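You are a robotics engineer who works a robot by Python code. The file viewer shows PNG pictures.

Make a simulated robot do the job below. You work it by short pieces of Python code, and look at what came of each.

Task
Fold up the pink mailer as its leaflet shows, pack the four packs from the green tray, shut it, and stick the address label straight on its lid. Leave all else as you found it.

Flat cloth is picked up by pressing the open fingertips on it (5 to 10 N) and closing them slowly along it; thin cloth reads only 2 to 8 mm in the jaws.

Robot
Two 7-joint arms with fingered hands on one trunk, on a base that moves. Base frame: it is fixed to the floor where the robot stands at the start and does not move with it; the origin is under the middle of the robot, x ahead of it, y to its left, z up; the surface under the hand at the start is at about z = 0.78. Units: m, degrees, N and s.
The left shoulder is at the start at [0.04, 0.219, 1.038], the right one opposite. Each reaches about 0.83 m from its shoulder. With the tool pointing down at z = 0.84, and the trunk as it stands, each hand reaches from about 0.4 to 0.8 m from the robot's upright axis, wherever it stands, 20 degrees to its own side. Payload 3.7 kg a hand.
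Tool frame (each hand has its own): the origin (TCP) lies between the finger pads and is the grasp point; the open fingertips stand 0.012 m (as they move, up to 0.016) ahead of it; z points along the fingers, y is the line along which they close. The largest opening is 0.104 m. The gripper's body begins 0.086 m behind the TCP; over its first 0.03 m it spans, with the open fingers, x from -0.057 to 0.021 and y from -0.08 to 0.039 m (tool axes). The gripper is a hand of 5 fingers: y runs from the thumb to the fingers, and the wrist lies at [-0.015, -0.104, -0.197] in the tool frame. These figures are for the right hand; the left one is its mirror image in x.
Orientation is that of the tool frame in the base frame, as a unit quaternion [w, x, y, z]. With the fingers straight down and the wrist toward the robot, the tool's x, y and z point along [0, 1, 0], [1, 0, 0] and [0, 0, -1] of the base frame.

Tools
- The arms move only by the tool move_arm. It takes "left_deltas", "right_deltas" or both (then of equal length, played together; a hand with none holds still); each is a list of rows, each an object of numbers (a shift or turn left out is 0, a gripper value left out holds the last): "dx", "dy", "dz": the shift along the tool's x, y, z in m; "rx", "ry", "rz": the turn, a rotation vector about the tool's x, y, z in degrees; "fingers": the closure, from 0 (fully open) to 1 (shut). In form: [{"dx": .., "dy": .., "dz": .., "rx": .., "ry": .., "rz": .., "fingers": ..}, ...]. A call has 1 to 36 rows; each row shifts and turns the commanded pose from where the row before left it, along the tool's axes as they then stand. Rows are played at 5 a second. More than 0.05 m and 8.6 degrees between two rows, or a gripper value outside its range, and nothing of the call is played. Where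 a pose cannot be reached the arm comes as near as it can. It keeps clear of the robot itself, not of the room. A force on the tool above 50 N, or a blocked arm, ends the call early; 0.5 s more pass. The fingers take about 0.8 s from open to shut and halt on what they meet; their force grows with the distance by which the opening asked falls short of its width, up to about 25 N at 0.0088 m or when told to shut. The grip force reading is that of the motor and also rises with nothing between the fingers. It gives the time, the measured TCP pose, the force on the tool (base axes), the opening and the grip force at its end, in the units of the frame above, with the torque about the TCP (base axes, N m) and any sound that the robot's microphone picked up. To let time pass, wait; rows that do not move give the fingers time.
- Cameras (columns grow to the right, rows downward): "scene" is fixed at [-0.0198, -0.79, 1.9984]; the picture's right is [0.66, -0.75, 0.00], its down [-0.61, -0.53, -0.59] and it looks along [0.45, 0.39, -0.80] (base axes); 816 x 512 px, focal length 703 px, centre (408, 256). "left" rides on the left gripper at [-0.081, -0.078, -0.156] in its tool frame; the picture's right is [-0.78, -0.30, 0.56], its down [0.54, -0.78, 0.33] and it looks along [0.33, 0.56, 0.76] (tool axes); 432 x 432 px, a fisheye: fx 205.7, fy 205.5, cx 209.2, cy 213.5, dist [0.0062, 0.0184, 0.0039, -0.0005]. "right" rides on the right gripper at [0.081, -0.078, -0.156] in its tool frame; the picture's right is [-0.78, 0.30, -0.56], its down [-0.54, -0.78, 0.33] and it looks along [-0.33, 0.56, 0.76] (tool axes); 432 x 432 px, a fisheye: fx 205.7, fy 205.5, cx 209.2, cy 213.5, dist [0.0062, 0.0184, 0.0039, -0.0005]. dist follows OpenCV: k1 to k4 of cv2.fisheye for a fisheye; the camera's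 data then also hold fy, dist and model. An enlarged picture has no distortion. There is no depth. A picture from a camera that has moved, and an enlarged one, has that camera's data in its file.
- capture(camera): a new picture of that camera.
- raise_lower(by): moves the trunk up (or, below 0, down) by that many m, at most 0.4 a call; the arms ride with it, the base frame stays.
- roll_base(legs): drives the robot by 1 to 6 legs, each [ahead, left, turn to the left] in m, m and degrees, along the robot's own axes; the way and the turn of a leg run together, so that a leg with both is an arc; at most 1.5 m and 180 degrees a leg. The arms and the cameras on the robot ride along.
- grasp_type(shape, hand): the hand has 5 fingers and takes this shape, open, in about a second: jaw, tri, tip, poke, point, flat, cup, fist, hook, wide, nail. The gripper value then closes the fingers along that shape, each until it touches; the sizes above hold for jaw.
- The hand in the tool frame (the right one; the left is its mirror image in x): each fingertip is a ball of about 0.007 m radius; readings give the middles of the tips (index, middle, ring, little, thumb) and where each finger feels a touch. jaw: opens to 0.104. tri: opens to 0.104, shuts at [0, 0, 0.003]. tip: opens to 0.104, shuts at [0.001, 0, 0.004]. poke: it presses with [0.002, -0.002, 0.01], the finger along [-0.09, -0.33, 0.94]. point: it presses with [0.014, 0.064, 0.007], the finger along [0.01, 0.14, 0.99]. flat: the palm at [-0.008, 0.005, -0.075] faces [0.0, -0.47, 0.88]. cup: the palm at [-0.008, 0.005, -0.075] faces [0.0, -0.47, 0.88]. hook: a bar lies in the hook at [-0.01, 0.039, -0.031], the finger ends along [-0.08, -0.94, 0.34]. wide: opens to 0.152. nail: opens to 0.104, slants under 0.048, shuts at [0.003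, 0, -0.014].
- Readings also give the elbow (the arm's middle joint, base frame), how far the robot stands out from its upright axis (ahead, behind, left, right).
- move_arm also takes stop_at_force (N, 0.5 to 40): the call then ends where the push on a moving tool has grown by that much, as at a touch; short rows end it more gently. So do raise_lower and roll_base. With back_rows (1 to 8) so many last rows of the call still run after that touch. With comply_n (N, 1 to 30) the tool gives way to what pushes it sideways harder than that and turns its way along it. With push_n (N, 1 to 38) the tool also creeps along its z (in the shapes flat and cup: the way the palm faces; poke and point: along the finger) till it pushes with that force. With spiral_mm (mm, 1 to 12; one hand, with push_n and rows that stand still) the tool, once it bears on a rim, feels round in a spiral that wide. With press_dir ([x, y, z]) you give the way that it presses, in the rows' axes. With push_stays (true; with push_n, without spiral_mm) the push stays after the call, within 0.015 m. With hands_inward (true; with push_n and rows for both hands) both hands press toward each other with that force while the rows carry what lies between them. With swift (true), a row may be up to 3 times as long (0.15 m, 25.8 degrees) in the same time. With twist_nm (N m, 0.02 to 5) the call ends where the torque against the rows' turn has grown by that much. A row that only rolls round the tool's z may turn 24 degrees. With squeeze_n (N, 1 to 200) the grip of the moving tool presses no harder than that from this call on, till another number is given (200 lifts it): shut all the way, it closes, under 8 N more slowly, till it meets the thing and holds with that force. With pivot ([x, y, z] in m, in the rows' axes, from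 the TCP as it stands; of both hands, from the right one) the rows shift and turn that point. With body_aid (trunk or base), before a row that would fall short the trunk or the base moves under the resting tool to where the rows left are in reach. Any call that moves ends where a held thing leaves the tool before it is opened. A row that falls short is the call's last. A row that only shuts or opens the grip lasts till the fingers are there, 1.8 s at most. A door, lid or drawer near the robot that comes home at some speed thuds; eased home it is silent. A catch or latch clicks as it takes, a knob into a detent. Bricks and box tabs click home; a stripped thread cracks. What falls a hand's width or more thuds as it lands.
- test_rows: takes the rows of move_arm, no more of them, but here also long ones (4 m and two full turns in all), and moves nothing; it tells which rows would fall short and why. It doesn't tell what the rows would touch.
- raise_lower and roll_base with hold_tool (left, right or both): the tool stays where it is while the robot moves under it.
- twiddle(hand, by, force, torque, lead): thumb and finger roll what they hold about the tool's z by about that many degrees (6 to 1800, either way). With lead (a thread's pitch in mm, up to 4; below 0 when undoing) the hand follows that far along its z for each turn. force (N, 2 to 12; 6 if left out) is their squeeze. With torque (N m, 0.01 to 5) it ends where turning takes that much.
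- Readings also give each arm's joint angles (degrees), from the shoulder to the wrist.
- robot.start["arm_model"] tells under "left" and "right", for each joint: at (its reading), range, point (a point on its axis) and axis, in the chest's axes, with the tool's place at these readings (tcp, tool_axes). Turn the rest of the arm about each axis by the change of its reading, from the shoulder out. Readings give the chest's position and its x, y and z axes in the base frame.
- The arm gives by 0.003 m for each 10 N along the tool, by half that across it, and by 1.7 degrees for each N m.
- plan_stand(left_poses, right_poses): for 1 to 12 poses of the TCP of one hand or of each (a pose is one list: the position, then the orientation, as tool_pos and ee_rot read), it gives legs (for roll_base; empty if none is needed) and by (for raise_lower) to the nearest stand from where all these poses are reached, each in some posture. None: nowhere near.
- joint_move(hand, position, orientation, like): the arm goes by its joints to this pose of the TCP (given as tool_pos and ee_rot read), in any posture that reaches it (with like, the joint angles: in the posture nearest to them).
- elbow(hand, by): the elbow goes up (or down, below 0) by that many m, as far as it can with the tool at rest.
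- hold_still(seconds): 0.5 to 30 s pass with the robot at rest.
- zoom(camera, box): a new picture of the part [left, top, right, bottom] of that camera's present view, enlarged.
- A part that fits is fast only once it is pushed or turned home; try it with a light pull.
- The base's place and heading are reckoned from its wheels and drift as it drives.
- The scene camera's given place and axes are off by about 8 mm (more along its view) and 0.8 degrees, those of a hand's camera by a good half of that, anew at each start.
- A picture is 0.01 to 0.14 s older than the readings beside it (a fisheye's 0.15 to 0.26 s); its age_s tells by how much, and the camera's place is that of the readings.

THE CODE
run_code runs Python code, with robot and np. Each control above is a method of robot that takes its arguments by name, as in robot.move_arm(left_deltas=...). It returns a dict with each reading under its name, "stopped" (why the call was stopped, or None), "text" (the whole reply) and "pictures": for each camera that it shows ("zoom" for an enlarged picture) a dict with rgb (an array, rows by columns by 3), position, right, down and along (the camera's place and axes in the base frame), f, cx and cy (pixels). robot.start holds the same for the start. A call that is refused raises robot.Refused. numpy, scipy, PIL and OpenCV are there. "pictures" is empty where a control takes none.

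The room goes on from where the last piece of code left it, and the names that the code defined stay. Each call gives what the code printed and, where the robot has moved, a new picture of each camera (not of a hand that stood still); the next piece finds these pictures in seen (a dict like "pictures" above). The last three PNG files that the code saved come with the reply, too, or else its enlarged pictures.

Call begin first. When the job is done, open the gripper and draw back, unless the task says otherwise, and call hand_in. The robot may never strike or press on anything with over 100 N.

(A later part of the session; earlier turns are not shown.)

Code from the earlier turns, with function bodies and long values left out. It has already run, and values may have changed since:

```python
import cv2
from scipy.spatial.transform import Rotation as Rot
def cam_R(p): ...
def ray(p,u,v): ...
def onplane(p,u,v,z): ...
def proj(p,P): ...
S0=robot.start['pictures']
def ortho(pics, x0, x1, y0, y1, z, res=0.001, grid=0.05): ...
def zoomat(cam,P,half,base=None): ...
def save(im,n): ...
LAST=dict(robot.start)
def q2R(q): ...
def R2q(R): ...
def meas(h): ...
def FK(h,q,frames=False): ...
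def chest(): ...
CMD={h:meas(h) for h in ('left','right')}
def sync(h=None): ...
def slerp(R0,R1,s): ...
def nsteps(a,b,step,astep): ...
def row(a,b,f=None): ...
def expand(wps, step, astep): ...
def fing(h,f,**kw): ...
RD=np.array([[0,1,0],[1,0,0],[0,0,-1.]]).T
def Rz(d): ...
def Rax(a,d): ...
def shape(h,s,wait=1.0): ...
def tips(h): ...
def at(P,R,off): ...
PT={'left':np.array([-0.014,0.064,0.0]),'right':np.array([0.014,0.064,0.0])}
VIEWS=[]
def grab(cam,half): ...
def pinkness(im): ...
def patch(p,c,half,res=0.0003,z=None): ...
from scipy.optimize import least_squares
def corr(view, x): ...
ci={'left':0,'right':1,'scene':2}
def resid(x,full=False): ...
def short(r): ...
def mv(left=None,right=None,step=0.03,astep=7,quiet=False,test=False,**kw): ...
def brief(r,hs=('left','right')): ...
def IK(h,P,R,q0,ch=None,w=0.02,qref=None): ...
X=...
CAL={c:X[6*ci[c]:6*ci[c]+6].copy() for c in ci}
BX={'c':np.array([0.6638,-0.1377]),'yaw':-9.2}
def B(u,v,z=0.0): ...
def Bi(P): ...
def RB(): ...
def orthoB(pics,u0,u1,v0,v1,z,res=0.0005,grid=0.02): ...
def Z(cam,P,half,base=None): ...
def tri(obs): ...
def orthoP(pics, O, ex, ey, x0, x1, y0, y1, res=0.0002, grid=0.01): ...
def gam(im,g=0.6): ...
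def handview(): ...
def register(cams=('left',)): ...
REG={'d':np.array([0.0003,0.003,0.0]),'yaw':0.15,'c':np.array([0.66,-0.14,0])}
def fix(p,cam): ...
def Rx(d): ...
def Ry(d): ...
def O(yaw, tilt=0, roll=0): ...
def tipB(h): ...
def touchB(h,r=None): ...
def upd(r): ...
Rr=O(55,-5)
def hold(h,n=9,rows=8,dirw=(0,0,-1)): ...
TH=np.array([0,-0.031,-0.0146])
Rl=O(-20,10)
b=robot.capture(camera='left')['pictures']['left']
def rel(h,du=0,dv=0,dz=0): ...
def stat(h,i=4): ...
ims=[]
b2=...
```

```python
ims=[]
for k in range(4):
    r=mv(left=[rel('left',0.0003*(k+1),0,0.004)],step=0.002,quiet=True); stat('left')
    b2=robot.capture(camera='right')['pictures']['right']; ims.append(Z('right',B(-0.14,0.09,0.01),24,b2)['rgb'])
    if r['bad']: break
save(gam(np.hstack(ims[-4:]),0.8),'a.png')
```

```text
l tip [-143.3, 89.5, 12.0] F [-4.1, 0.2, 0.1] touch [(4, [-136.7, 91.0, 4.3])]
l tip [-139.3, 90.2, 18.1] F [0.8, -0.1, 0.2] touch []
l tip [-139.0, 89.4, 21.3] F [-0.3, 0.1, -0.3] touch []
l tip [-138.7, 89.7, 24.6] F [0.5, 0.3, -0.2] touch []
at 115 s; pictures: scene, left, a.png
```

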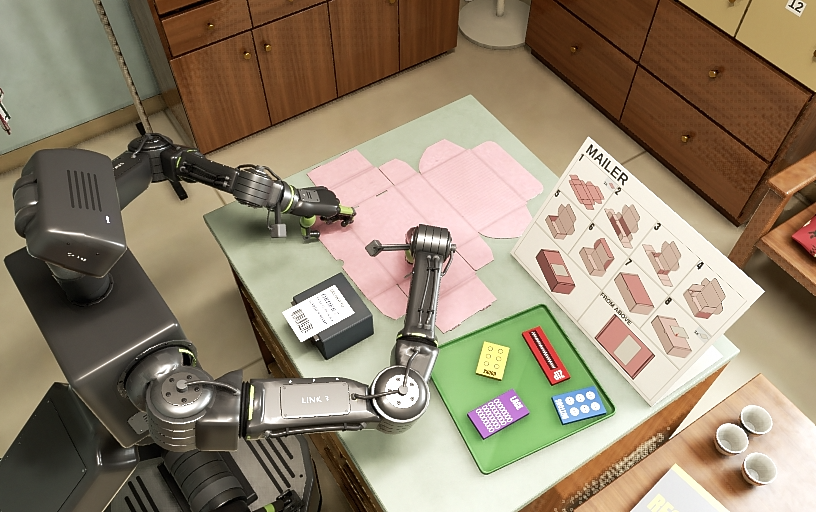

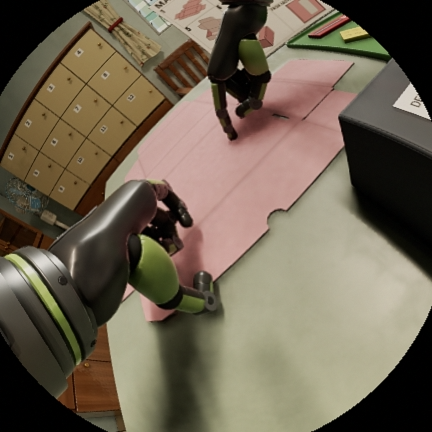

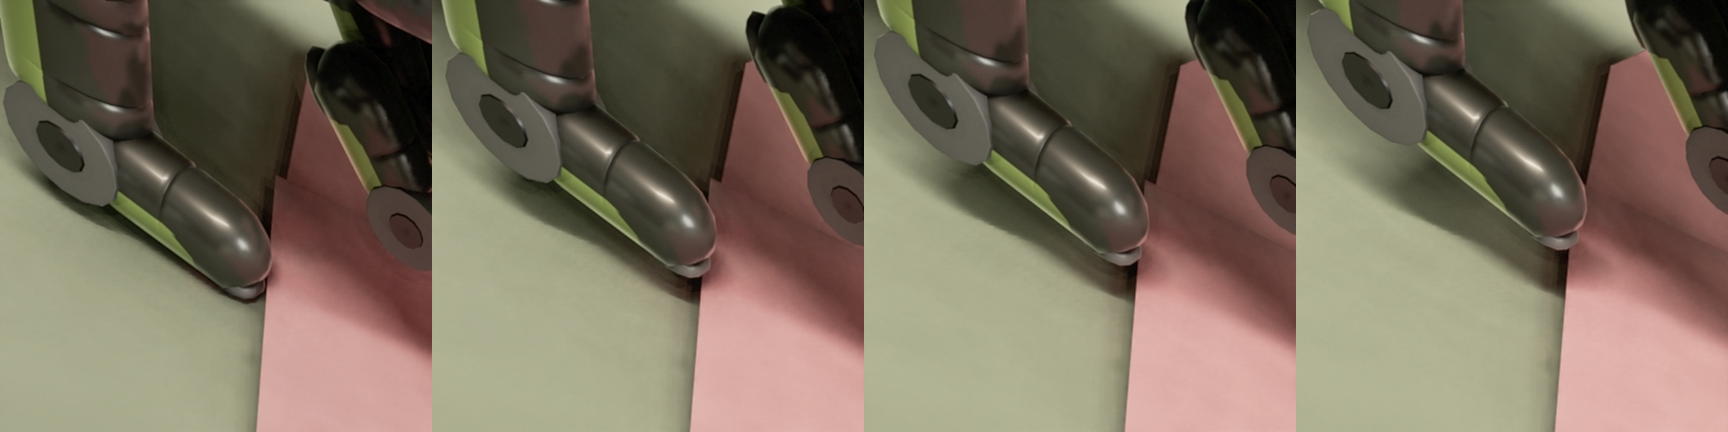

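```python
mv(left=[rel('left',-0.02,0,0.04)],quiet=True)
# refit with the touched height
_res=resid
def resid2(x):
    o=_res(x); o[-1]=(x[18]-0.7822)/0.0003; return o
X2=least_squares(resid2,X,loss='cauchy').x
CAL={c:X2[6*ci[c]:6*ci[c]+6].copy() for c in ci}; print({c:np.round(CAL[c][:3]*1000,1) for c in CAL}, np.round((X2[19:]-X[19:]).reshape(-1,2).mean(0)*1000,2))
ZT=0.7792; ZC=0.7822; TK=0.003
def mir(P,su=1,sv=1): return [(a*su,b*sv) for a,b in P]
PAN={}  # name:(parent, hinge point(u,v), outward dir(u,v), polygon)
PAN['base']=(None,None,None,[(-74.5,-115.5),(74.5,-115.5),(74.5,115.5),(-74.5,115.5)])
PAN['F']=('base',(-74.5,0),(-1,0),[(-74.5,-112.5),(-146,-112.5),(-146,-11),(-135,0),(-146,11),(-146,112.5),(-74.5,112.5)])
PAN['K']=('base',(74.5,0),(1,0),[(74.5,-112.5),(146,-112.5),(146,112.5),(74.5,112.5)])
ear=[(77.5,112.5),(77.5,179),(81,182.5),(127.5,182.5),(140.5,158),(143.5,112.5)]
wing=[(148,104.5),(150,115),(155,125),(164,135),(176,145),(191,156),(210,166),(262,166),(284,104.5)]
PAN['lid']=('K',(146,0),(1,0),[(146,-104.5),(291,-104.5),(291,104.5),(146,104.5)])
PAN['tuck']=('lid',(291,0),(1,0),[(291,-100),(336,-100),(349,-94),(356,-79),(356,79),(349,94),(336,100),(291,100)])
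for s,n in((1,'L'),(-1,'R')):
    PAN['eF'+n]=('F',(0,112.5*s),(0,s),mir(ear,-1,s)); PAN['eK'+n]=('K',(0,112.5*s),(0,s),mir(ear,1,s))
    PAN['S'+n]=('base',(0,115.5*s),(0,s),mir([(-76,115.5),(-76,186.5),(76,186.5),(76,115.5)],1,s))
    PAN['r'+n]=('S'+n,(0,186.5*s),(0,s),mir([(-72,186.5),(-72,193),(72,193),(72,186.5)],1,s))
    PAN['I'+n]=('r'+n,(0,193*s),(0,s),mir([(-72,193),(-69,263),(-53,263),(-51,266),(-28,266),(-26,263),(26,263),(28,266),(51,266),(53,263),(69,263),(72,193)],1,s))
    PAN['w'+n]=('lid',(0,104.5*s),(0,s),mir(wing,1,s))
ANG={k:0.0 for k in PAN}
def pT(n,A=None):
    A=ANG if A is None else A; par,hp,od,_=PAN[n]
    if par is None: return np.eye(3),np.zeros(3)
    R0,t0=pT(par,A); ax=np.cross([od[0],od[1],0],[0,0,1]); R=Rax(ax,A[n]) if A[n] else np.eye(3); h=np.array([hp[0]/1000,hp[1]/1000,TK/2])
    return R0@R, R0@(h-R@h)+t0
def pB(n,u,v,w=0.0,A=None):
    # point of panel n at flat coords (mm), w mm off the mid-plane toward the inside; box frame, m
    R,t=pT(n,A); return R@np.array([u/1000,v/1000,TK/2+w/1000])+t
def pW(n,u,v,w=0.0,A=None): return B(*pB(n,u,v,w,A))
def overlay(p,A=None,names=None,col=(0,0,255),w=1.5):
    im=np.ascontiguousarray(p['rgb'].copy())
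    for n in (names or PAN):
        poly=np.array(PAN[n][3]+PAN[n][3][:1],float)
        pts=[pW(n,*(poly[i]*(1-s)+poly[i+1]*s),w,A) for i in range(len(poly)-1) for s in np.linspace(0,1,6)]
        if ((np.array(pts)-p['position'])@p['along']).min()<0.01 and 'dist' not in p: continue
        q=proj(p,pts)-0.5; cv2.polylines(im,[np.round(q*8).astype(np.int32)],False,col,1,cv2.LINE_AA,3)
    if n and (names is None or 'base' in names):
        for su in(1,-1):
            for sv in(1,-1):
                q=proj(p,[pW('base',a*su,b*sv,1.5) for a,b in((24,107),(55,107),(55,112),(24,112))])-0.5; cv2.polylines(im,[np.round(q*8).astype(np.int32)],True,col,1,cv2.LINE_AA,3)
    return im
BX0={'c':BX['c'].copy(),'yaw':BX['yaw']}
REFZ=[fix(z,'scene') for z in VIEWS[13]['z'].values()]+[fix(z,'scene') for z in VIEWS[0]['z'].values()][:0]
LF={'sLb':(40,110),'sLf':(-40,110),'sRb':(40,-110),'sRf':(-40,-110),'notch':(-143,0),'lidL':(147,110),'lidR':(147,-110),'tkL':(288,104),'tkR':(288,-104),'eLf':(-77,185),'eLb':(77,185),'eRb':(77,-185),'iLf':(-62,260),'iLb':(62,260),'iRb':(62,-260)}
TMPL={k:pinkness(orthoB([fix(VIEWS[13]['z'][k],'scene')],u/1000-0.02,u/1000+0.02,v/1000-0.02,v/1000+0.02,TK,0.0004,0)).astype(np.float32) for k,(u,v) in LF.items()}
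def locate(names=None,cams=('scene',),rng=0.025,thr=0.75,its=2):
    for it in range(its):
        A_=[];B_=[];nm=[]
        for cam in cams:
            b=robot.capture(camera=cam)['pictures'][cam] if cam!='scene' else None
            for k in (names or LF):
                u,v=np.array(LF[k])/1000; h=0.02+rng
                if b is not None:
                    uu,vv=proj(b,B(u,v,TK))[0]
                    if np.hypot(uu-b['cx'],vv-b['cy'])>185: continue
                I=pinkness(orthoB([Z(cam,B(u,v,TK),68 if cam=='scene' else 45,b)],u-h,u+h,v-h,v+h,TK,0.0004,0)).astype(np.float32)
                m=cv2.matchTemplate(I,TMPL[k],cv2.TM_CCOEFF_NORMED); _,mx,_,loc=cv2.minMaxLoc(m)
                off=-(np.array([loc[1],loc[0]])-(np.array(m.shape)-1)/2)*0.0004
                if mx>thr: A_.append([u,v]); B_.append(B(u+off[0],v+off[1])[:2]); nm.append(cam[0]+k)
        if len(A_)<2: print('locate failed',nm); return
        A_=np.array(A_);B_=np.array(B_)
        f=lambda x:((A_@Rz(x[2])[:2,:2].T+x[:2]-B_)/0.001).ravel()
        s=least_squares(f,[*BX['c'],BX['yaw']],loss='cauchy',x_scale=[.001,.001,.5]); BX['c']=s.x[:2]; BX['yaw']=s.x[2]; rng=0.008
    print('box',np.round(BX['c'],4),round(BX['yaw'],2),dict(zip(nm,np.round(np.linalg.norm(f(s.x).reshape(-1,2),axis=1),1).tolist())))
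locate()
def sview(half=150,P=None): return Z('scene',B(0.03,0,0.04) if P is None else P,half)
save(overlay(sview(170)),'a.png')
```

```text
{'left': array([ 6.9, -1.9, -7.6]), 'right': array([-1. ,  2.1,  5.4]), 'scene': array([0.6, 3.5, 3.7])} [-1.19 -1.49]
box [ 0.6707 -0.1356] -12.16 {'ssLb': 0.2, 'snotch': 0.8, 'slidL': 0.1, 'slidR': 0.2, 'stkL': 0.1, 'stkR': 0.1, 'seLb': 0.2, 'seRb': 0.1, 'siLf': 2.5, 'siLb': 0.8, 'siRb': 0.0}
at 116 s; pictures: scene, right, left, a.png
```

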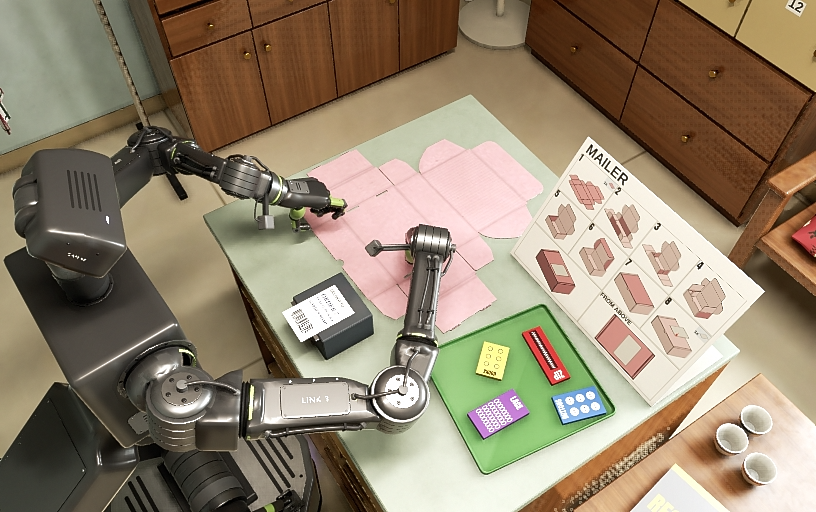

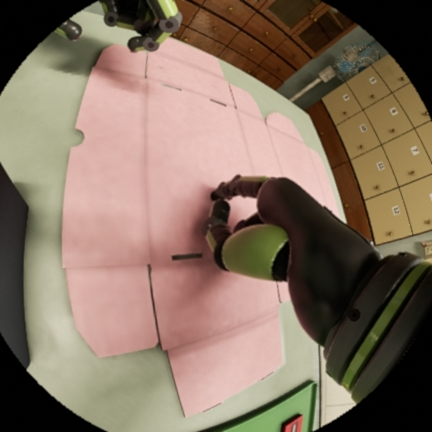

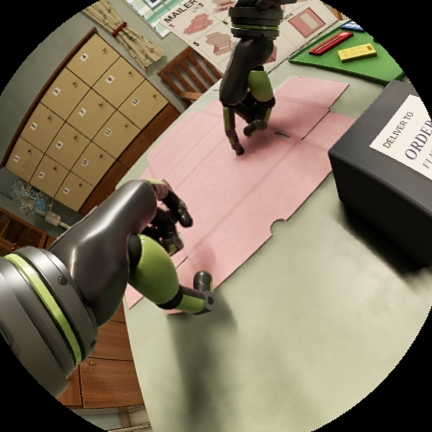

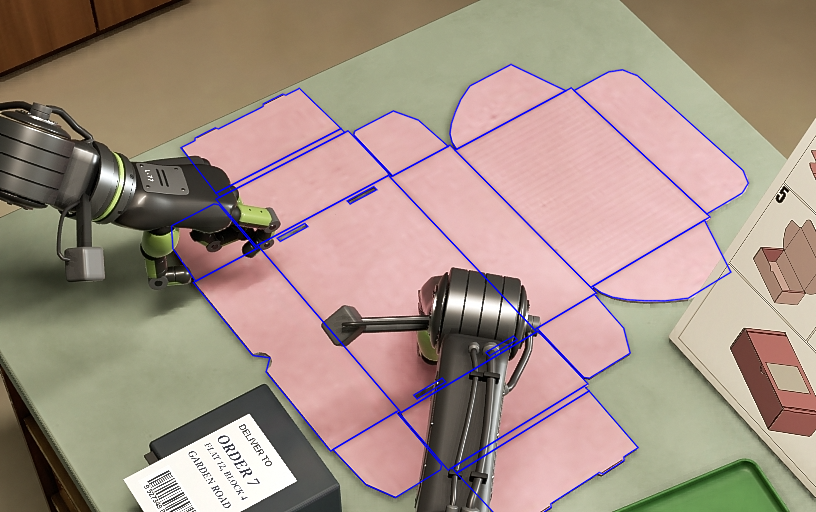

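```python
cur=dict(BX); BX.update(c=BX0['c']+[-0.0012,-0.0015],yaw=BX0['yaw'])
TMPL={k:pinkness(orthoB([fix(VIEWS[13]['z'][k],'scene')],u/1000-0.02,u/1000+0.02,v/1000-0.02,v/1000+0.02,TK,0.0004,0)).astype(np.float32) for k,(u,v) in LF.items()}
BX.update(c=cur['c']+[-0.0012,-0.0015],yaw=cur['yaw'])
mv(left=[rel('left',0,0,0.03)],quiet=True)
shape('left','tip',1.2); print(LAST['left_fingertips'])
hold('right',14)
TT=np.array([0,-0.059,0.0022]); Rl=O(-10,4)
mv(left=[(at(B(-0.162,0.06,0.018),Rl,TT),Rl)],quiet=True)
r=mv(left=[(at(B(-0.162,0.06,0.003),Rl,TT),Rl)],step=0.001,stop_at_force=1.5); stat('left'); print(tipB('left')[0])
p,R=meas('left'); b=robot.capture(camera='right')['pictures']['right']
zs=[Z('right',p+R@[0,y,z],40,b) for y,z in((-0.05,-0.02),(0.04,-0.02))]
save(gam(orthoP(zs,p,R[:,1],R[:,2],-0.09,0.09,-0.07,0.025,0.0002)),'a.png')
```

```text
[[-0.0003, 0.0578, 0.002], [0.0092, -0.0036, -0.0468], [0.0246, -0.0073, -0.0558], [0.0355, -0.0085, -0.0607], [0.0011, -0.0591, 0.0023]]
t=121.0 stop=
 r p=[0.6248, -0.2382, 0.7925] err=[0.0, 0.0, 0.0] 0.0d F=[1.2, -2.1, 13.6] gap=0.0001 grip=0.1 q=[75, 33, -74, 80, 83, -62, -13]
  left_mean force: [0.01, -0.1, -0.16]
  right_mean force: [1.11, -1.14, 13.06]
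  right_still pressing with: 14
  right_touch: [[0.015, 0.0672, 0.0053], None, None, None, None]
t=125.0 stop=stopped in row 13 (left hand): the force on the tool changed by as much as was asked; the commanded pose now l
 l p=[0.5769, -0.0671, 0.7926] err=[-1.3, -0.6, 4.1] 0.2d F=[-0.3, 1.0, 1.4] gap=0.0991 grip=0.0 q=[60, 31, -65, 114, 34, -86, 58]
  left_touch: [None, None, None, None, [0.0004, -0.06, 0.008]]
  right_still pressing with: 14
  right_touch: [[0.0144, 0.0664, 0.0051], None, None, None, None]
l tip [-164.7, 59.3, 7.5] F [-0.5, 0.9, 1.4] touch [(4, [-163.6, 59.7, 1.2])]
[-48.5  38.6  15.4]
at 125 s; pictures: scene, right, left, a.png
```

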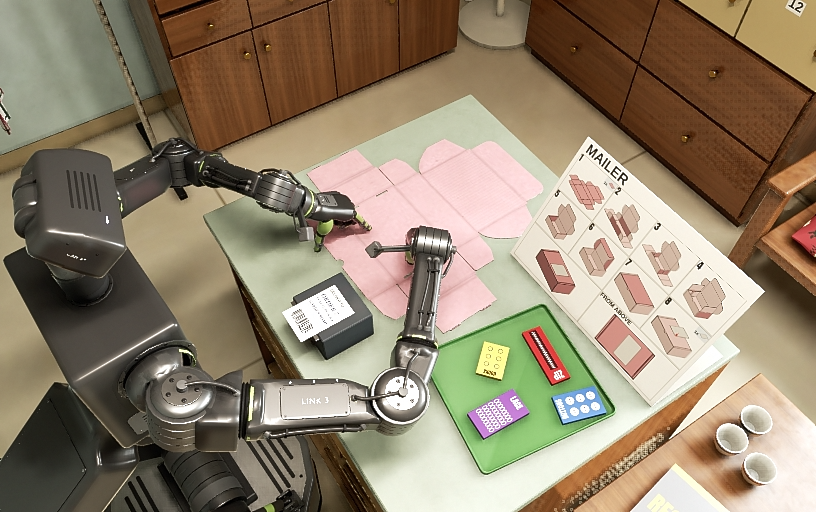

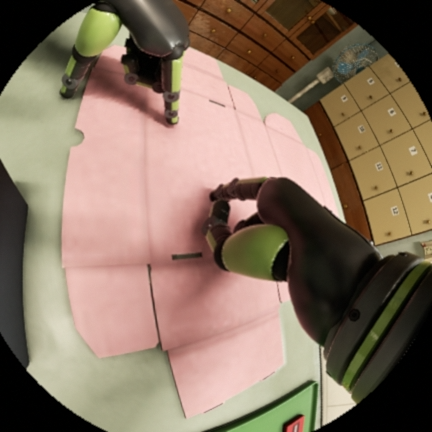

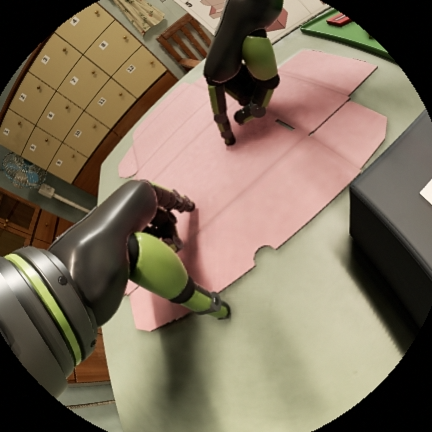

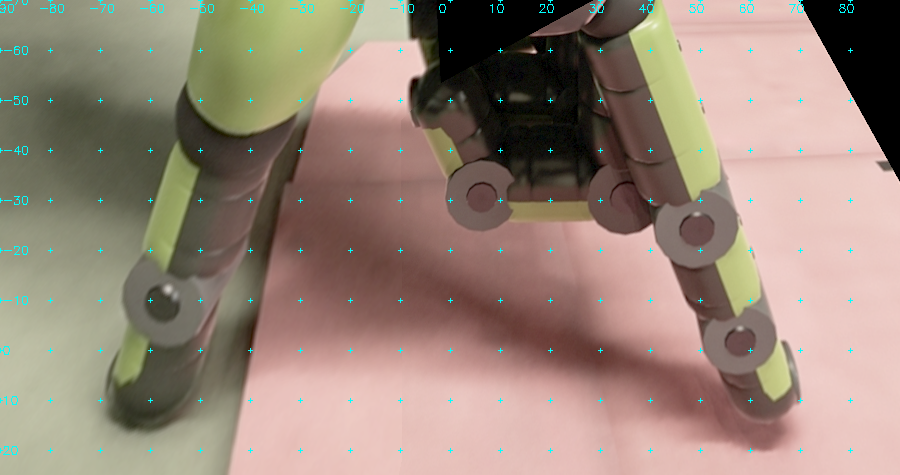

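```python
mv(left=[rel('left',0,0,0.0005)],quiet=True)
r=mv(left=[rel('left',0.02,0,0)],step=0.001,quiet=True,stop_at_force=4); stat('left')
ims=[]
def snapR(P,half=24): ims.append(Z('right',P,half)['rgb'])
snapR(B(-0.14,0.06,0.01))
for k in range(3):
    r=mv(left=[rel('left',0.0005,0,0.004)],step=0.002,quiet=True); stat('left'); snapR(B(-0.14,0.06,0.01))
save(gam(np.hstack(ims[-4:]),0.8),'a.png')
```

```text
t=130.4 stop=stopped in row 20 (left hand): the force on the tool changed by as much as was asked; the commanded pose now l
 l p=[0.5951, -0.0723, 0.7946] err=[-1.4, -1.0, 1.5] 0.1d F=[-0.8, 0.1, 4.3] gap=0.0983 grip=0.1 q=[61, 30, -64, 109, 35, -84, 55]
  left_touch: [None, None, None, None, [-0.0011, -0.059, 0.0074]]
  right_still pressing with: 14
  right_touch: [[0.0157, 0.0677, 0.0053], None, None, None, None]
l tip [-143.8, 57.3, 9.0] F [-0.8, -0.1, 4.3] touch [(4, [-144.1, 56.9, 4.0])]
l tip [-140.6, 57.6, 11.6] F [-0.7, -0.7, 0.3] touch []
l tip [-145.2, 58.3, 15.5] F [-0.2, 0.1, 0.4] touch []
l tip [-144.3, 57.9, 19.9] F [0.4, 0.3, -0.2] touch []
at 134 s; pictures: scene, right, left, a.png
```

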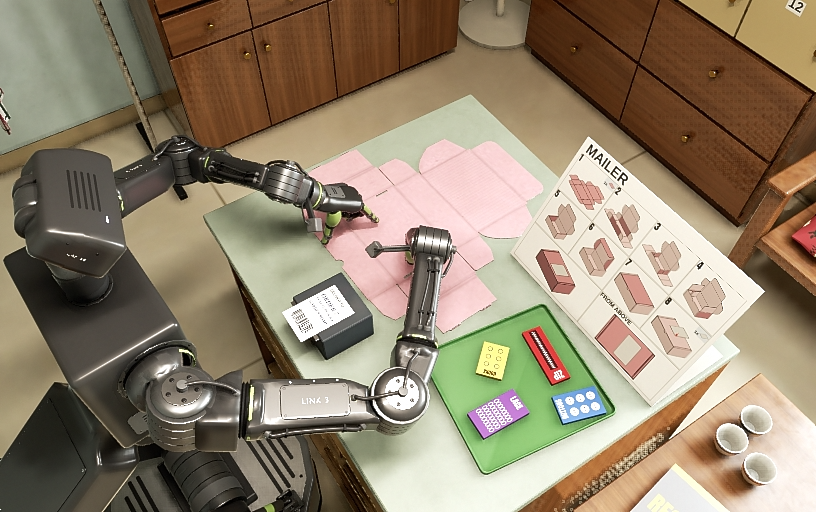

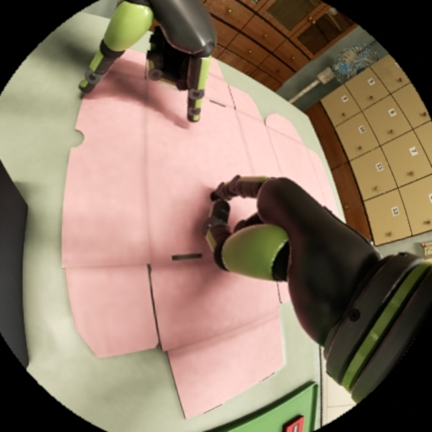

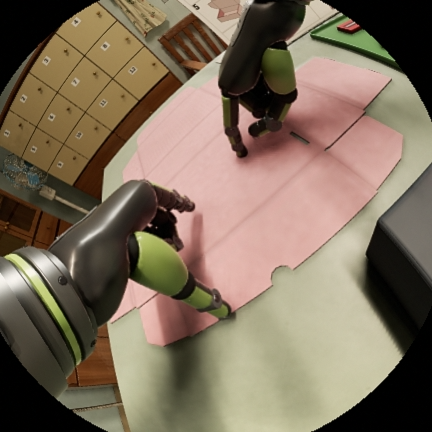

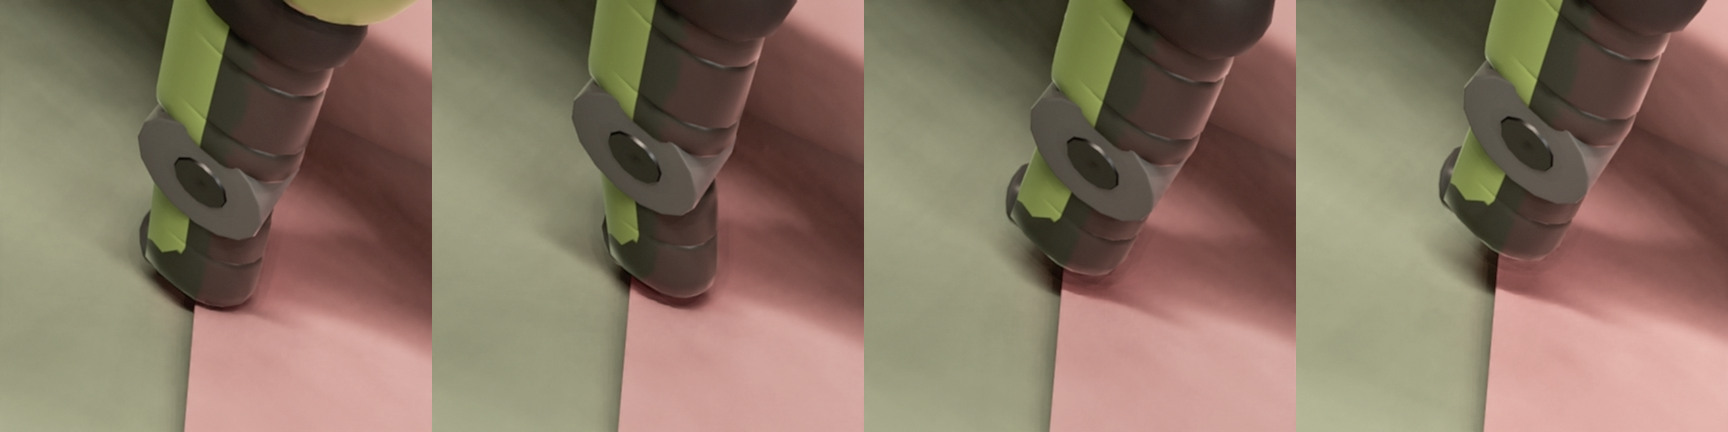

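```python
mv(left=[rel('left',-0.03,0.05,0.08)],right=[rel('right',0,0,0.06)],quiet=True)
mv(right=[([0.50,-0.45,0.98],Rz(20)@RD)],left=[([0.55,0.12,0.95],Rz(-20)@RD)],quiet=True); upd(robot.hold_still(seconds=0.5))
locate()
zs=[Z('scene',[x,y,ZT],90) for x,y in((0.44,0.2),(0.38,0.0),(0.6,0.17),(0.8,0.12),(1.0,0.05),(0.33,-0.2),(0.55,-0.05),(0.8,-0.1))]
save(ortho(zs,0.25,1.2,-0.35,0.3,ZT,0.001),'a.png')
sc=fix(S0['scene'],'scene')
for nme,uv in dict(cabA=(200,155),cabB=(455,47),stick=(183,197),fan=(495,45),lock=(530,47)).items(): print(nme,np.round(onplane(sc,*uv,0),2))
```

```text
box [ 0.6694 -0.1372] -12.16 {'ssLb': 0.2, 'ssLf': 0.2, 'ssRb': 0.2, 'snotch': 0.4, 'slidL': 0.2, 'slidR': 0.2, 'stkL': 0.2, 'stkR': 0.2, 'seLf': 0.4, 'seLb': 0.1, 'siLf': 1.6, 'siLb': 0.8}
cabA [0.88 1.11 0.  ]
cabB [2.07 0.8  0.  ]
stick [0.71 0.99 0.  ]
fan [2.2  0.68 0.  ]
lock [2.3  0.55 0.  ]
at 138 s; pictures: scene, right, left, a.png
```

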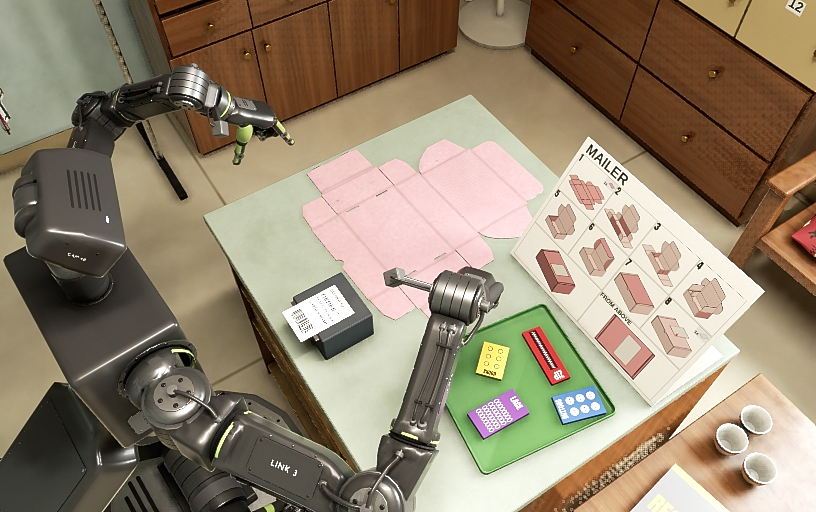

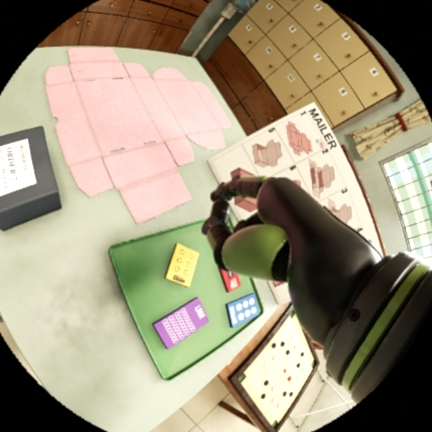

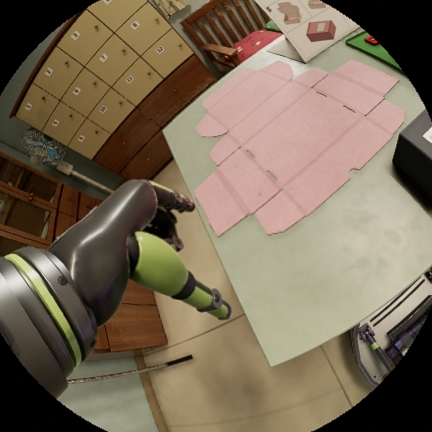

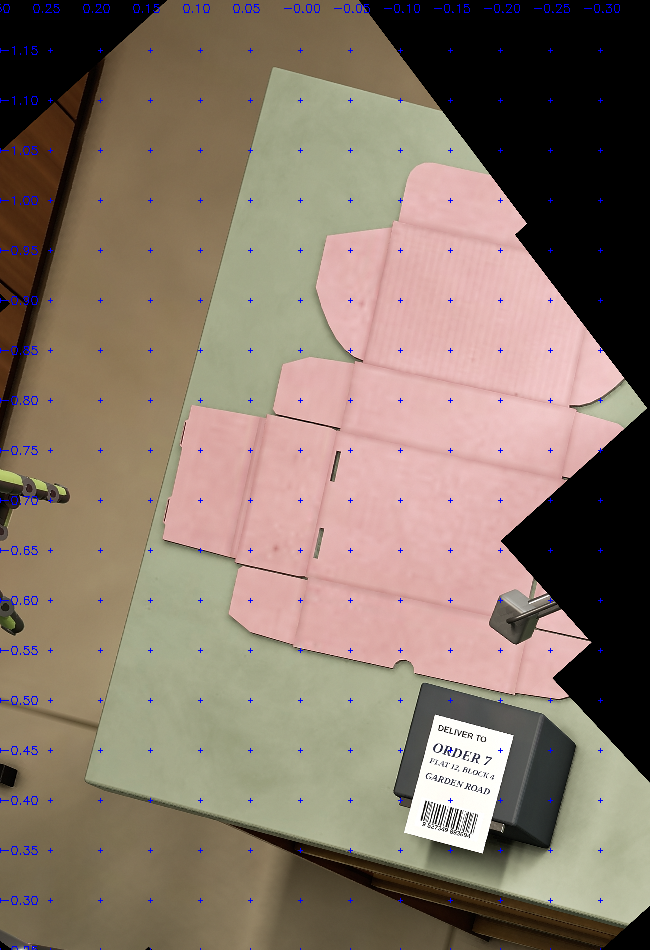

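```python
TC=np.array([0.419,0.215]); TY=-14.75
def T(a,b,z=0.0):
    p=Rz(TY)@np.array([a,-b,0]); return np.array([TC[0]+p[0],TC[1]+p[1],ZT+z])
def Ti(P):
    q=(np.array([P[0]-TC[0],P[1]-TC[1],0]))@Rz(TY); return np.array([q[0],-q[1]])
print(Ti(BX['c']))
Rl=O(0,0)
mv(left=[(B(0,-0.03,0.09),Rl),(B(0,-0.03,0.022),Rl)],quiet=True)
r=mv(left=[(B(0,-0.03,0.006),Rl)],step=0.001,stop_at_force=3,quiet=True); stat('left')
def carry(h,c,yaw):
    # hand pose that puts the box at centre c, yaw
    G=Rz(yaw-BX['yaw']); p,R=CMD[h]; c0=np.array([*BX['c'],0]); return (G@(p-c0)+np.array([c[0],c[1],0]),G@R)
r=mv(left=[(None,None)]*5,push_n=6,quiet=True); stat('left')
tgt=T(0.335,0.24)
r=mv(left=[carry('left',tgt,-13)],step=0.005,push_n=6); stat('left')
BX['c']=tgt[:2]; BX['yaw']=-13; locate(); print(Ti(BX['c']))
save(overlay(sview(170)),'a.png')
```

```text
[0.33181083 0.27679323]
t=144.8 stop=stopped in row 11 (left hand): the force on the tool changed by as much as was asked; the commanded pose now l
 l p=[0.6638, -0.167, 0.7903] err=[0.7, -0.5, 5.1] 0.3d F=[0.9, 0.1, 0.6] gap=0.094 grip=0.2 q=[70, 8, -69, 76, 34, -82, 58]
  left_touch: [[0.0004, 0.0579, 0.0088], None, None, None, [-0.0001, -0.0597, 0.009]]
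l tip [-58.8, -31.0, 9.8] F [0.9, 0.3, 0.6] touch [(0, [58.8, -30.0, 2.6]), (4, [-58.8, -30.5, 1.8])]
l tip [-61.2, -30.7, 12.1] F [3.3, 0.4, 5.4] touch [(0, [62.3, -32.3, 5.3])]
t=148.8 stop=
 l p=[0.6759, -0.1307, 0.7935] err=[-2.1, 1.9, 2.2] 0.5d F=[-0.4, -1.1, 5.9] gap=0.0893 grip=0.1 q=[69, 14, -67, 80, 36, -81, 55]
  left_touch: [[-0.0024, 0.0542, 0.0108], None, None, None, None]
l tip [-54.9, 8.7, 13.2] F [-0.2, -1.2, 5.9] touch [(0, [59.2, 4.3, 3.9])]
box [ 0.6722 -0.1159] -16.58 {'snotch': 0.1, 'stkL': 7.8, 'stkR': 11.1}
[0.3290792  0.25551046]
at 161 s; pictures: scene, left, a.png
```

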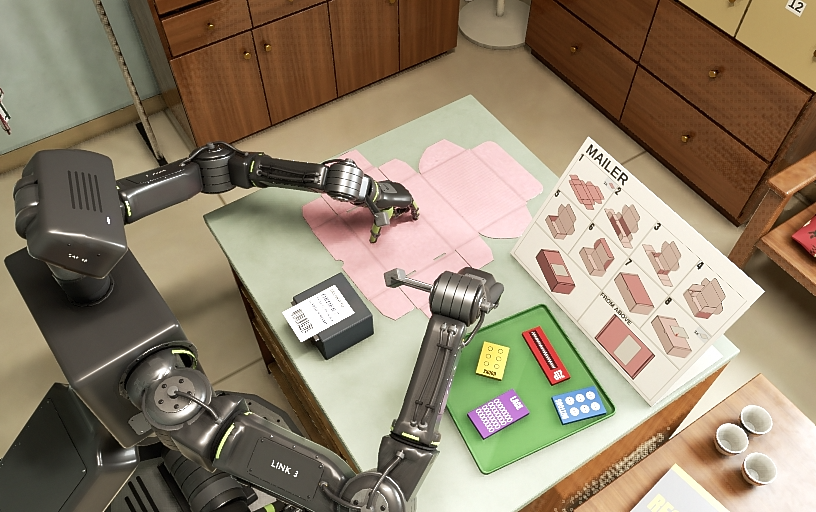

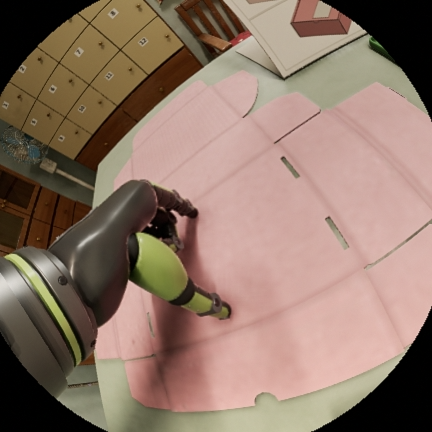

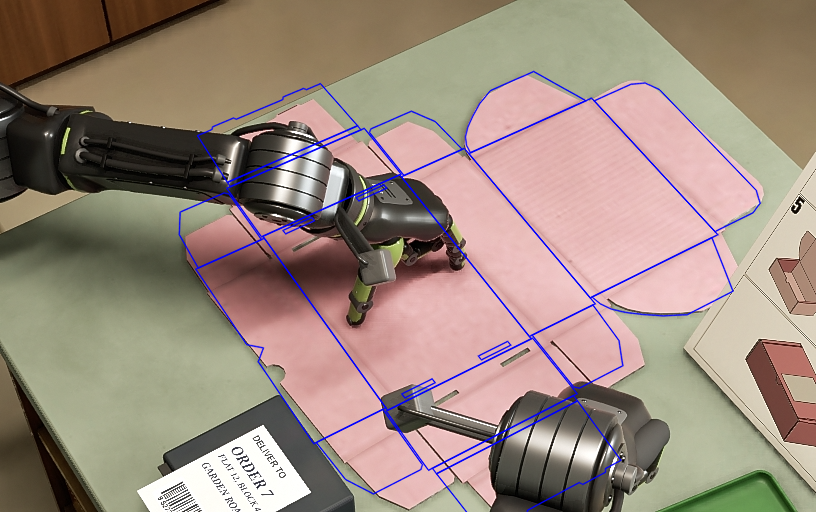

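```python
BX['c']=np.array([0.6694,-0.1372]); BX['yaw']=-12.16
print(LAST['left_fingertips'])
mv(left=[rel('left',0,0,0.06)],quiet=True)
shape('left','point',1.2)
locate(); print(Ti(BX['c']))
Rl=O(-10,8)
mv(left=[(at(B(0.06,-0.0,0.06),Rl,PT['left']),Rl),(at(B(0.06,0,0.018),Rl,PT['left']),Rl)],quiet=True)
r=mv(left=[rel('left',0,0,-0.015)],step=0.001,stop_at_force=2,quiet=True); stat('left',0)
r=mv(left=[(None,None)]*5,push_n=5,press_dir=list(Rl.T@[0,0,-1]),quiet=True); stat('left',0)
for k in range(3):
    r=mv(left=[rel('left',0,0.01,0)],step=0.003,push_n=5,press_dir=list(Rl.T@[0,0,-1]),quiet=True); stat('left',0); print(LAST['left_fingertips'][0],LAST.get('left_touch'))
save(overlay(sview(170)),'a.png')
```

```text
[[0.0006, 0.0496, 0.0044], [0.0092, -0.0036, -0.0468], [0.0246, -0.0073, -0.0558], [0.0355, -0.0085, -0.0607], [0.0001, -0.0599, 0.0006]]
box [ 0.6689 -0.1372] -12.16 {'ssLf': 0.2, 'ssRb': 0.3, 'snotch': 0.4, 'slidL': 0.2, 'slidR': 0.2, 'stkL': 0.1, 'stkR': 0.2, 'seLf': 0.4, 'siLf': 4.4}
[0.33134335 0.27694719]
t=170.1 stop=stopped in row 8 (left hand): the force on the tool changed by as much as was asked; the commanded pose now li
 l p=[0.6739, -0.1134, 0.7802] err=[-0.3, -0.5, 6.9] 0.2d F=[-0.7, 0.4, 1.8] gap=0.0961 grip=0.0 q=[64, 22, -67, 89, 32, -71, 51]
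  left_touch: [[-0.0138, 0.063, 0.0051], None, None, None, None]
l tip [58.9, 0.1, 9.4] F [-0.8, 0.2, 1.8] touch [(0, [59.7, -0.1, 4.6])]
l tip [59.7, -0.2, 9.9] F [0.5, -0.5, 2.6] touch [(0, [60.1, -0.4, 4.7])]
l tip [59.1, 7.1, 8.9] F [-0.5, -2.5, 4.6] touch [(0, [59.3, 7.8, 4.0])]
[-0.0145, 0.0627, -0.0003] [[-0.0138, 0.062, 0.0046], None, None, None, None]
l tip [57.3, 16.8, 8.5] F [-1.1, -2.6, 4.0] touch [(0, [57.9, 16.7, 4.0])]
[-0.0143, 0.0618, -0.0001] [[-0.0142, 0.0617, 0.0045], None, None, None, None]
l tip [59.7, 29.9, 9.2] F [0.7, -1.8, 4.1] touch [(0, [59.5, 29.3, 3.8])]
[-0.0134, 0.063, -0.0005] [[-0.014, 0.0621, 0.0048], None, None, None, None]
at 175 s; pictures: scene, left, a.png
```

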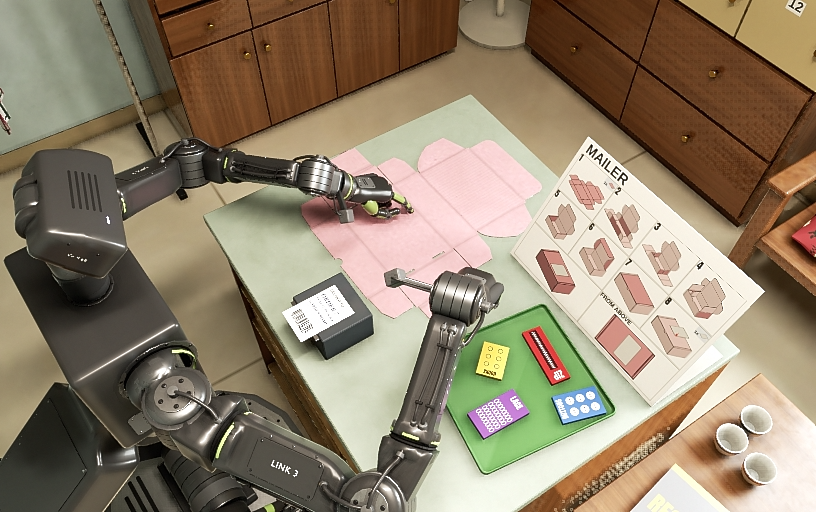

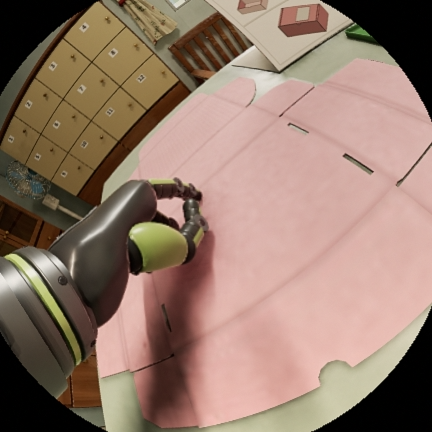

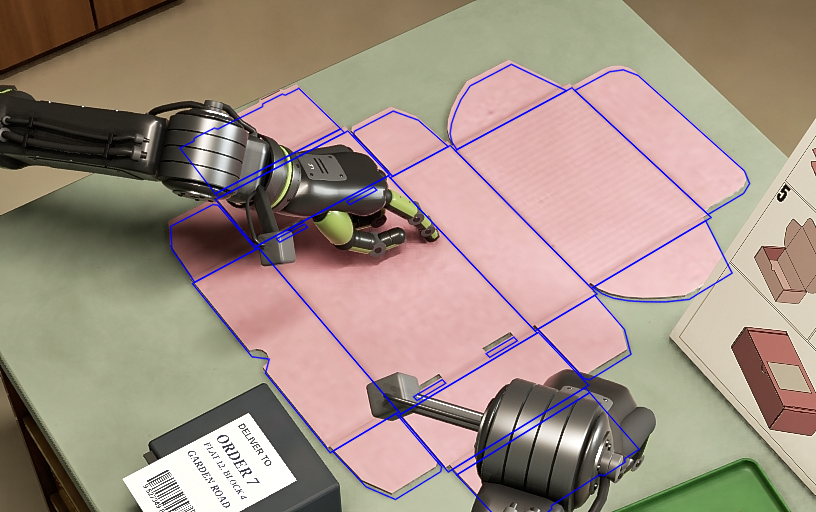

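```python
pd=list(Rl.T@[0,0,-1])
mv(left=[rel('left',0,0,0.015),rel('left',0,-0.05,0.015),rel('left',0,-0.05,0.003)],quiet=True)
locate(); c0=BX['c'].copy()
r=mv(left=[(None,None)]*8,push_n=14,press_dir=pd,quiet=True); stat('left',0)
for k in range(3):
    r=mv(left=[rel('left',0,0.01,0)],step=0.003,push_n=14,press_dir=pd,quiet=True); stat('left',0); print(LAST['left_fingertips'][0],LAST.get('left_touch'))
locate(rng=0.04); print((BX['c']-c0)*1000)
save(overlay(sview(170)),'a.png')
```

```text
box [ 0.6701 -0.132 ] -12.13 {'ssRb': 0.3, 'snotch': 0.2, 'slidL': 0.1, 'slidR': 0.1, 'stkL': 0.1, 'stkR': 0.1, 'seLb': 0.2, 'siLb': 3.0}
l tip [61.3, -26.7, 8.9] F [-2.2, 2.9, 13.7] touch [(0, [62.1, -25.7, 5.5])]
l tip [62.0, -23.7, 7.8] F [-1.6, -3.3, 12.6] touch [(0, [60.2, -23.4, 3.9])]
[-0.0168, 0.0657, -0.0002] [[-0.0168, 0.0632, 0.0033], None, None, None, None]
l tip [61.8, -10.8, 10.0] F [0.8, -5.0, 13.4] touch [(0, [62.5, -12.6, 4.2])]
[-0.013, 0.0641, -0.0017] [[-0.0146, 0.064, 0.0042], None, None, None, None]
l tip [60.5, -0.9, 7.9] F [0.4, -5.2, 13.3] touch [(0, [61.1, -1.6, 2.8])]
[-0.0144, 0.0633, -0.0005] [[-0.015, 0.0631, 0.0046], None, None, None, None]
box [ 0.6728 -0.1186] -12.38 {'ssRb': 0.3, 'snotch': 0.6, 'slidL': 0.3, 'slidR': 0.3, 'stkL': 0.1, 'stkR': 0.2, 'seLb': 0.2}
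[ 2.73999363 13.38619155]
at 182 s; pictures: scene, left, a.png
```

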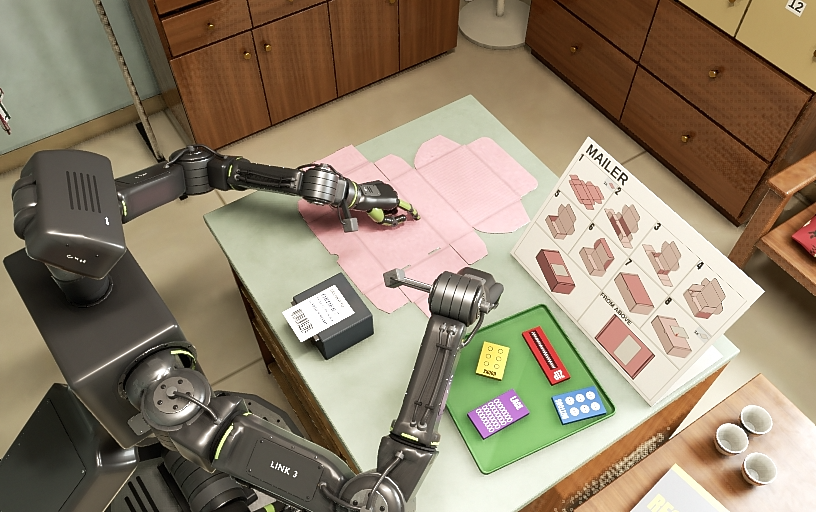

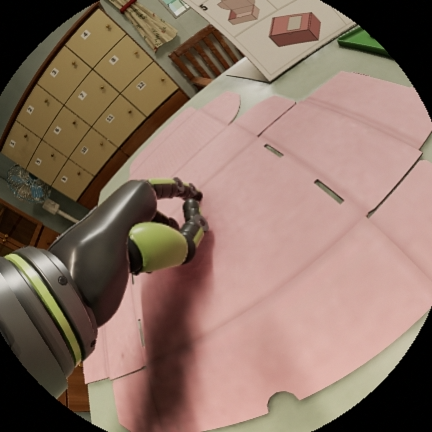

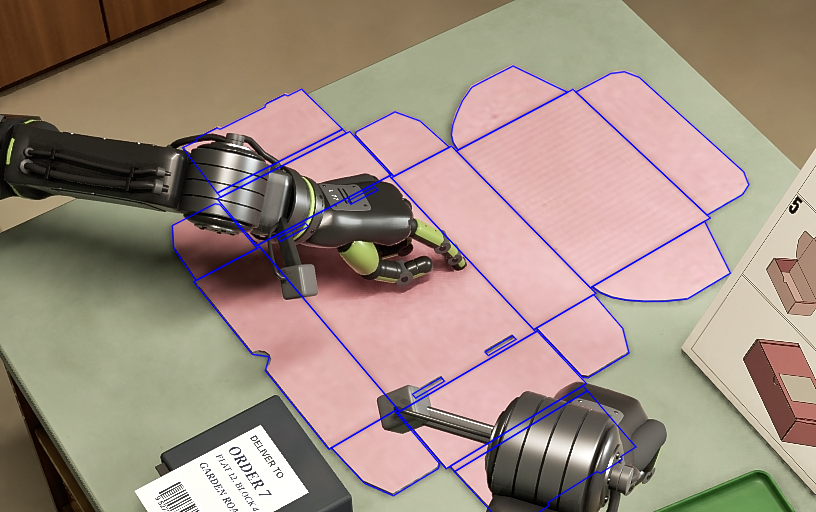

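```python
def drag(h,d,n=14,step=0.006):
    t0=tips(h)[0]; c0=BX['c'].copy(); R=CMD[h][1]
    r=mv(**{h:[(CMD[h][0]+np.array([d[0],d[1],0]),None)]},step=step,push_n=n,press_dir=list(R.T@[0,0,-1]),quiet=True)
    dt=(tips(h)[0]-t0)[:2]; BX['c']=c0+0.8*dt; locate(rng=0.03)
    print('finger',np.round(dt*1000,1),'box',np.round((BX['c']-c0)*1000,1),'table',np.round(Ti(BX['c']),4)); stat(h,0)
for k in range(2): drag('left',Rz(TY)@[0,0.05,0])
save(overlay(sview(170)),'a.png')
```

```text
box [ 0.6779 -0.0913] -12.71 {'ssRb': 0.4, 'ssRf': 0.2, 'snotch': 0.1, 'slidL': 0.2, 'slidR': 0.2, 'stkL': 0.1, 'stkR': 0.2, 'seLb': 0.4, 'seRb': 0.4}
finger [11.1 49.7] box [ 5.1 27.3] table [0.3283 0.2303]
l tip [61.7, 9.3, 8.4] F [-1.0, -4.3, 12.8] touch [(0, [61.1, 9.0, 4.2])]
box [ 0.6804 -0.0761] -12.7 {'ssRb': 0.1, 'ssRf': 0.3, 'snotch': 0.1, 'slidL': 0.1, 'slidR': 0.0, 'stkL': 0.1, 'stkR': 0.0, 'seRb': 0.3}
finger [12.5 48.2] box [ 2.6 15.2] table [0.3269 0.215 ]
l tip [64.2, 43.7, 8.7] F [-1.3, -5.3, 13.2] touch [(0, [64.7, 43.4, 4.0])]
at 187 s; pictures: scene, left, a.png
```

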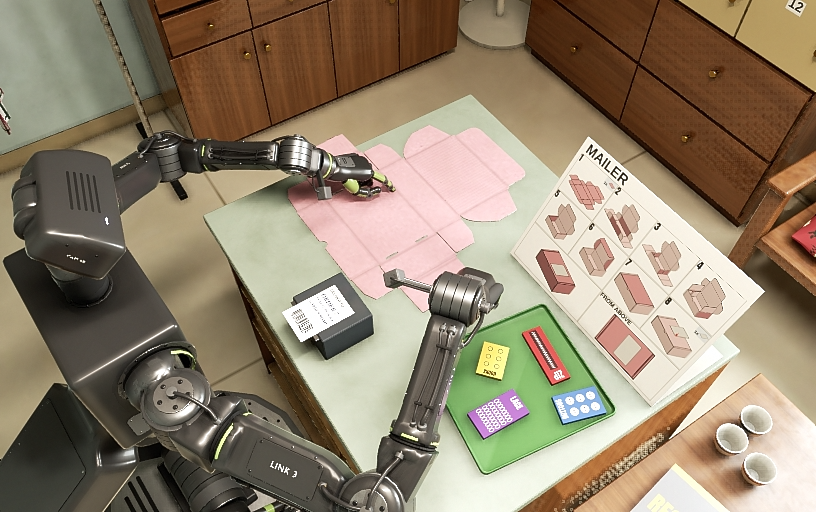

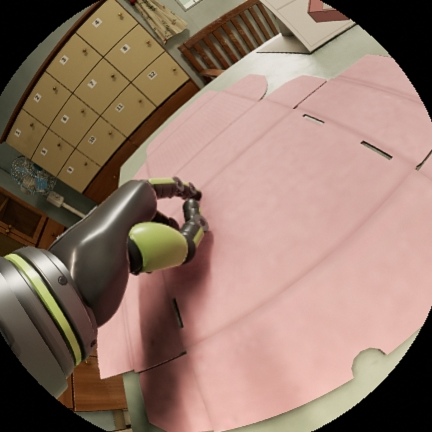

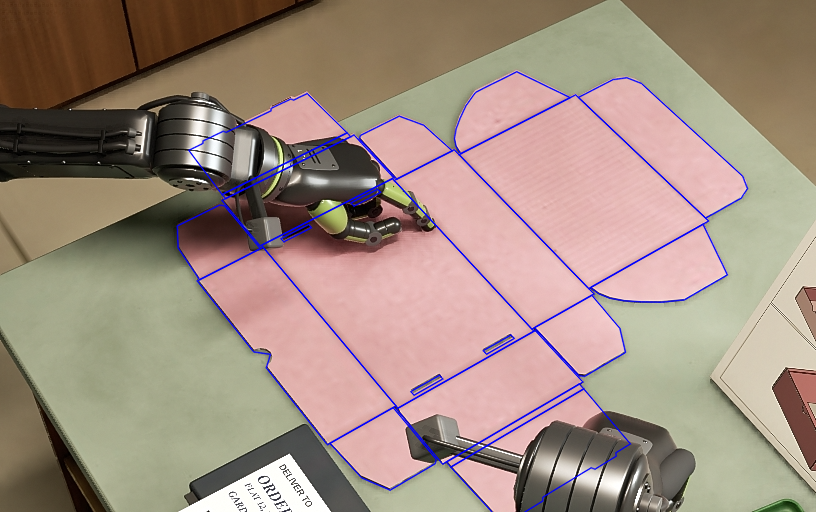

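```python
mv(left=[rel('left',0,0,0.08)],quiet=True)
mv(left=[([0.50,0.30,0.98],Rz(-20)@RD)],quiet=True)
shape('right','tip',1.0); print(LAST['right_fingertips'])
locate()
pi_=B(0.098,-0.199); pt_=B(0.013,-0.279); mid=(pi_+pt_)/2; yw=np.degrees(np.arctan2(*(pi_-pt_)[1::-1])); print(yw,np.linalg.norm(pi_-pt_))
Rr=Rz(yw)@RD
mv(right=[(mid+[0,0,0.12],Rr),(mid+[0,0,0.02],Rr)])
r=mv(right=[(mid+[0,0,0.004],Rr)],step=0.001,stop_at_force=1.5,quiet=True); stat('right'); print(tipB('right')[0])
save(overlay(Z('right',B(0.05,-0.23,0),70)),'a.png')
```

```text
[[0.0008, 0.0588, 0.0021], [-0.0091, -0.0039, -0.0473], [-0.0253, -0.0075, -0.0561], [-0.0355, -0.009, -0.0621], [-0.0006, -0.059, 0.001]]
box [ 0.6797 -0.0734] -12.63 {'ssLb': 0.2, 'ssLf': 0.2, 'ssRb': 0.2, 'ssRf': 0.2, 'snotch': 0.1, 'slidL': 0.2, 'slidR': 0.2, 'stkL': 0.3, 'stkR': 0.2, 'seLf': 0.5, 'seLb': 0.5, 'seRb': 0.2}
30.63509545071362 0.11672617529928749
t=196.3 stop=
 r p=[0.6805, -0.3192, 0.7893] err=[-1.1, -0.4, -9.9] 2.2d F=[-0.2, 0.8, 2.1] gap=0.0983 grip=0.0 q=[75, 32, -70, 65, 80, -60, -13]
  right_touch: [[-0.0003, 0.0597, 0.0071], None, None, None, None]
t=197.4 stop=stopped in row 3 (right hand): the force on the tool changed by as much as was asked; the commanded pose now l
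 r p=[0.6804, -0.3194, 0.7892] err=[-1.2, -0.6, 6.0] 2.2d F=[0.8, -0.1, 1.6] gap=0.0984 grip=0.1 q=[75, 32, -70, 65, 80, -60, -12]
  right_touch: [[0.0005, 0.0588, 0.0075], None, None, None, None]
r tip [12.0, -280.8, 11.0] F [0.8, 0.1, 1.6] touch [(0, [96.8, -199.4, 0.5])]
[  96.6 -199.     5.9]
at 197 s; pictures: scene, right, left, a.png
```

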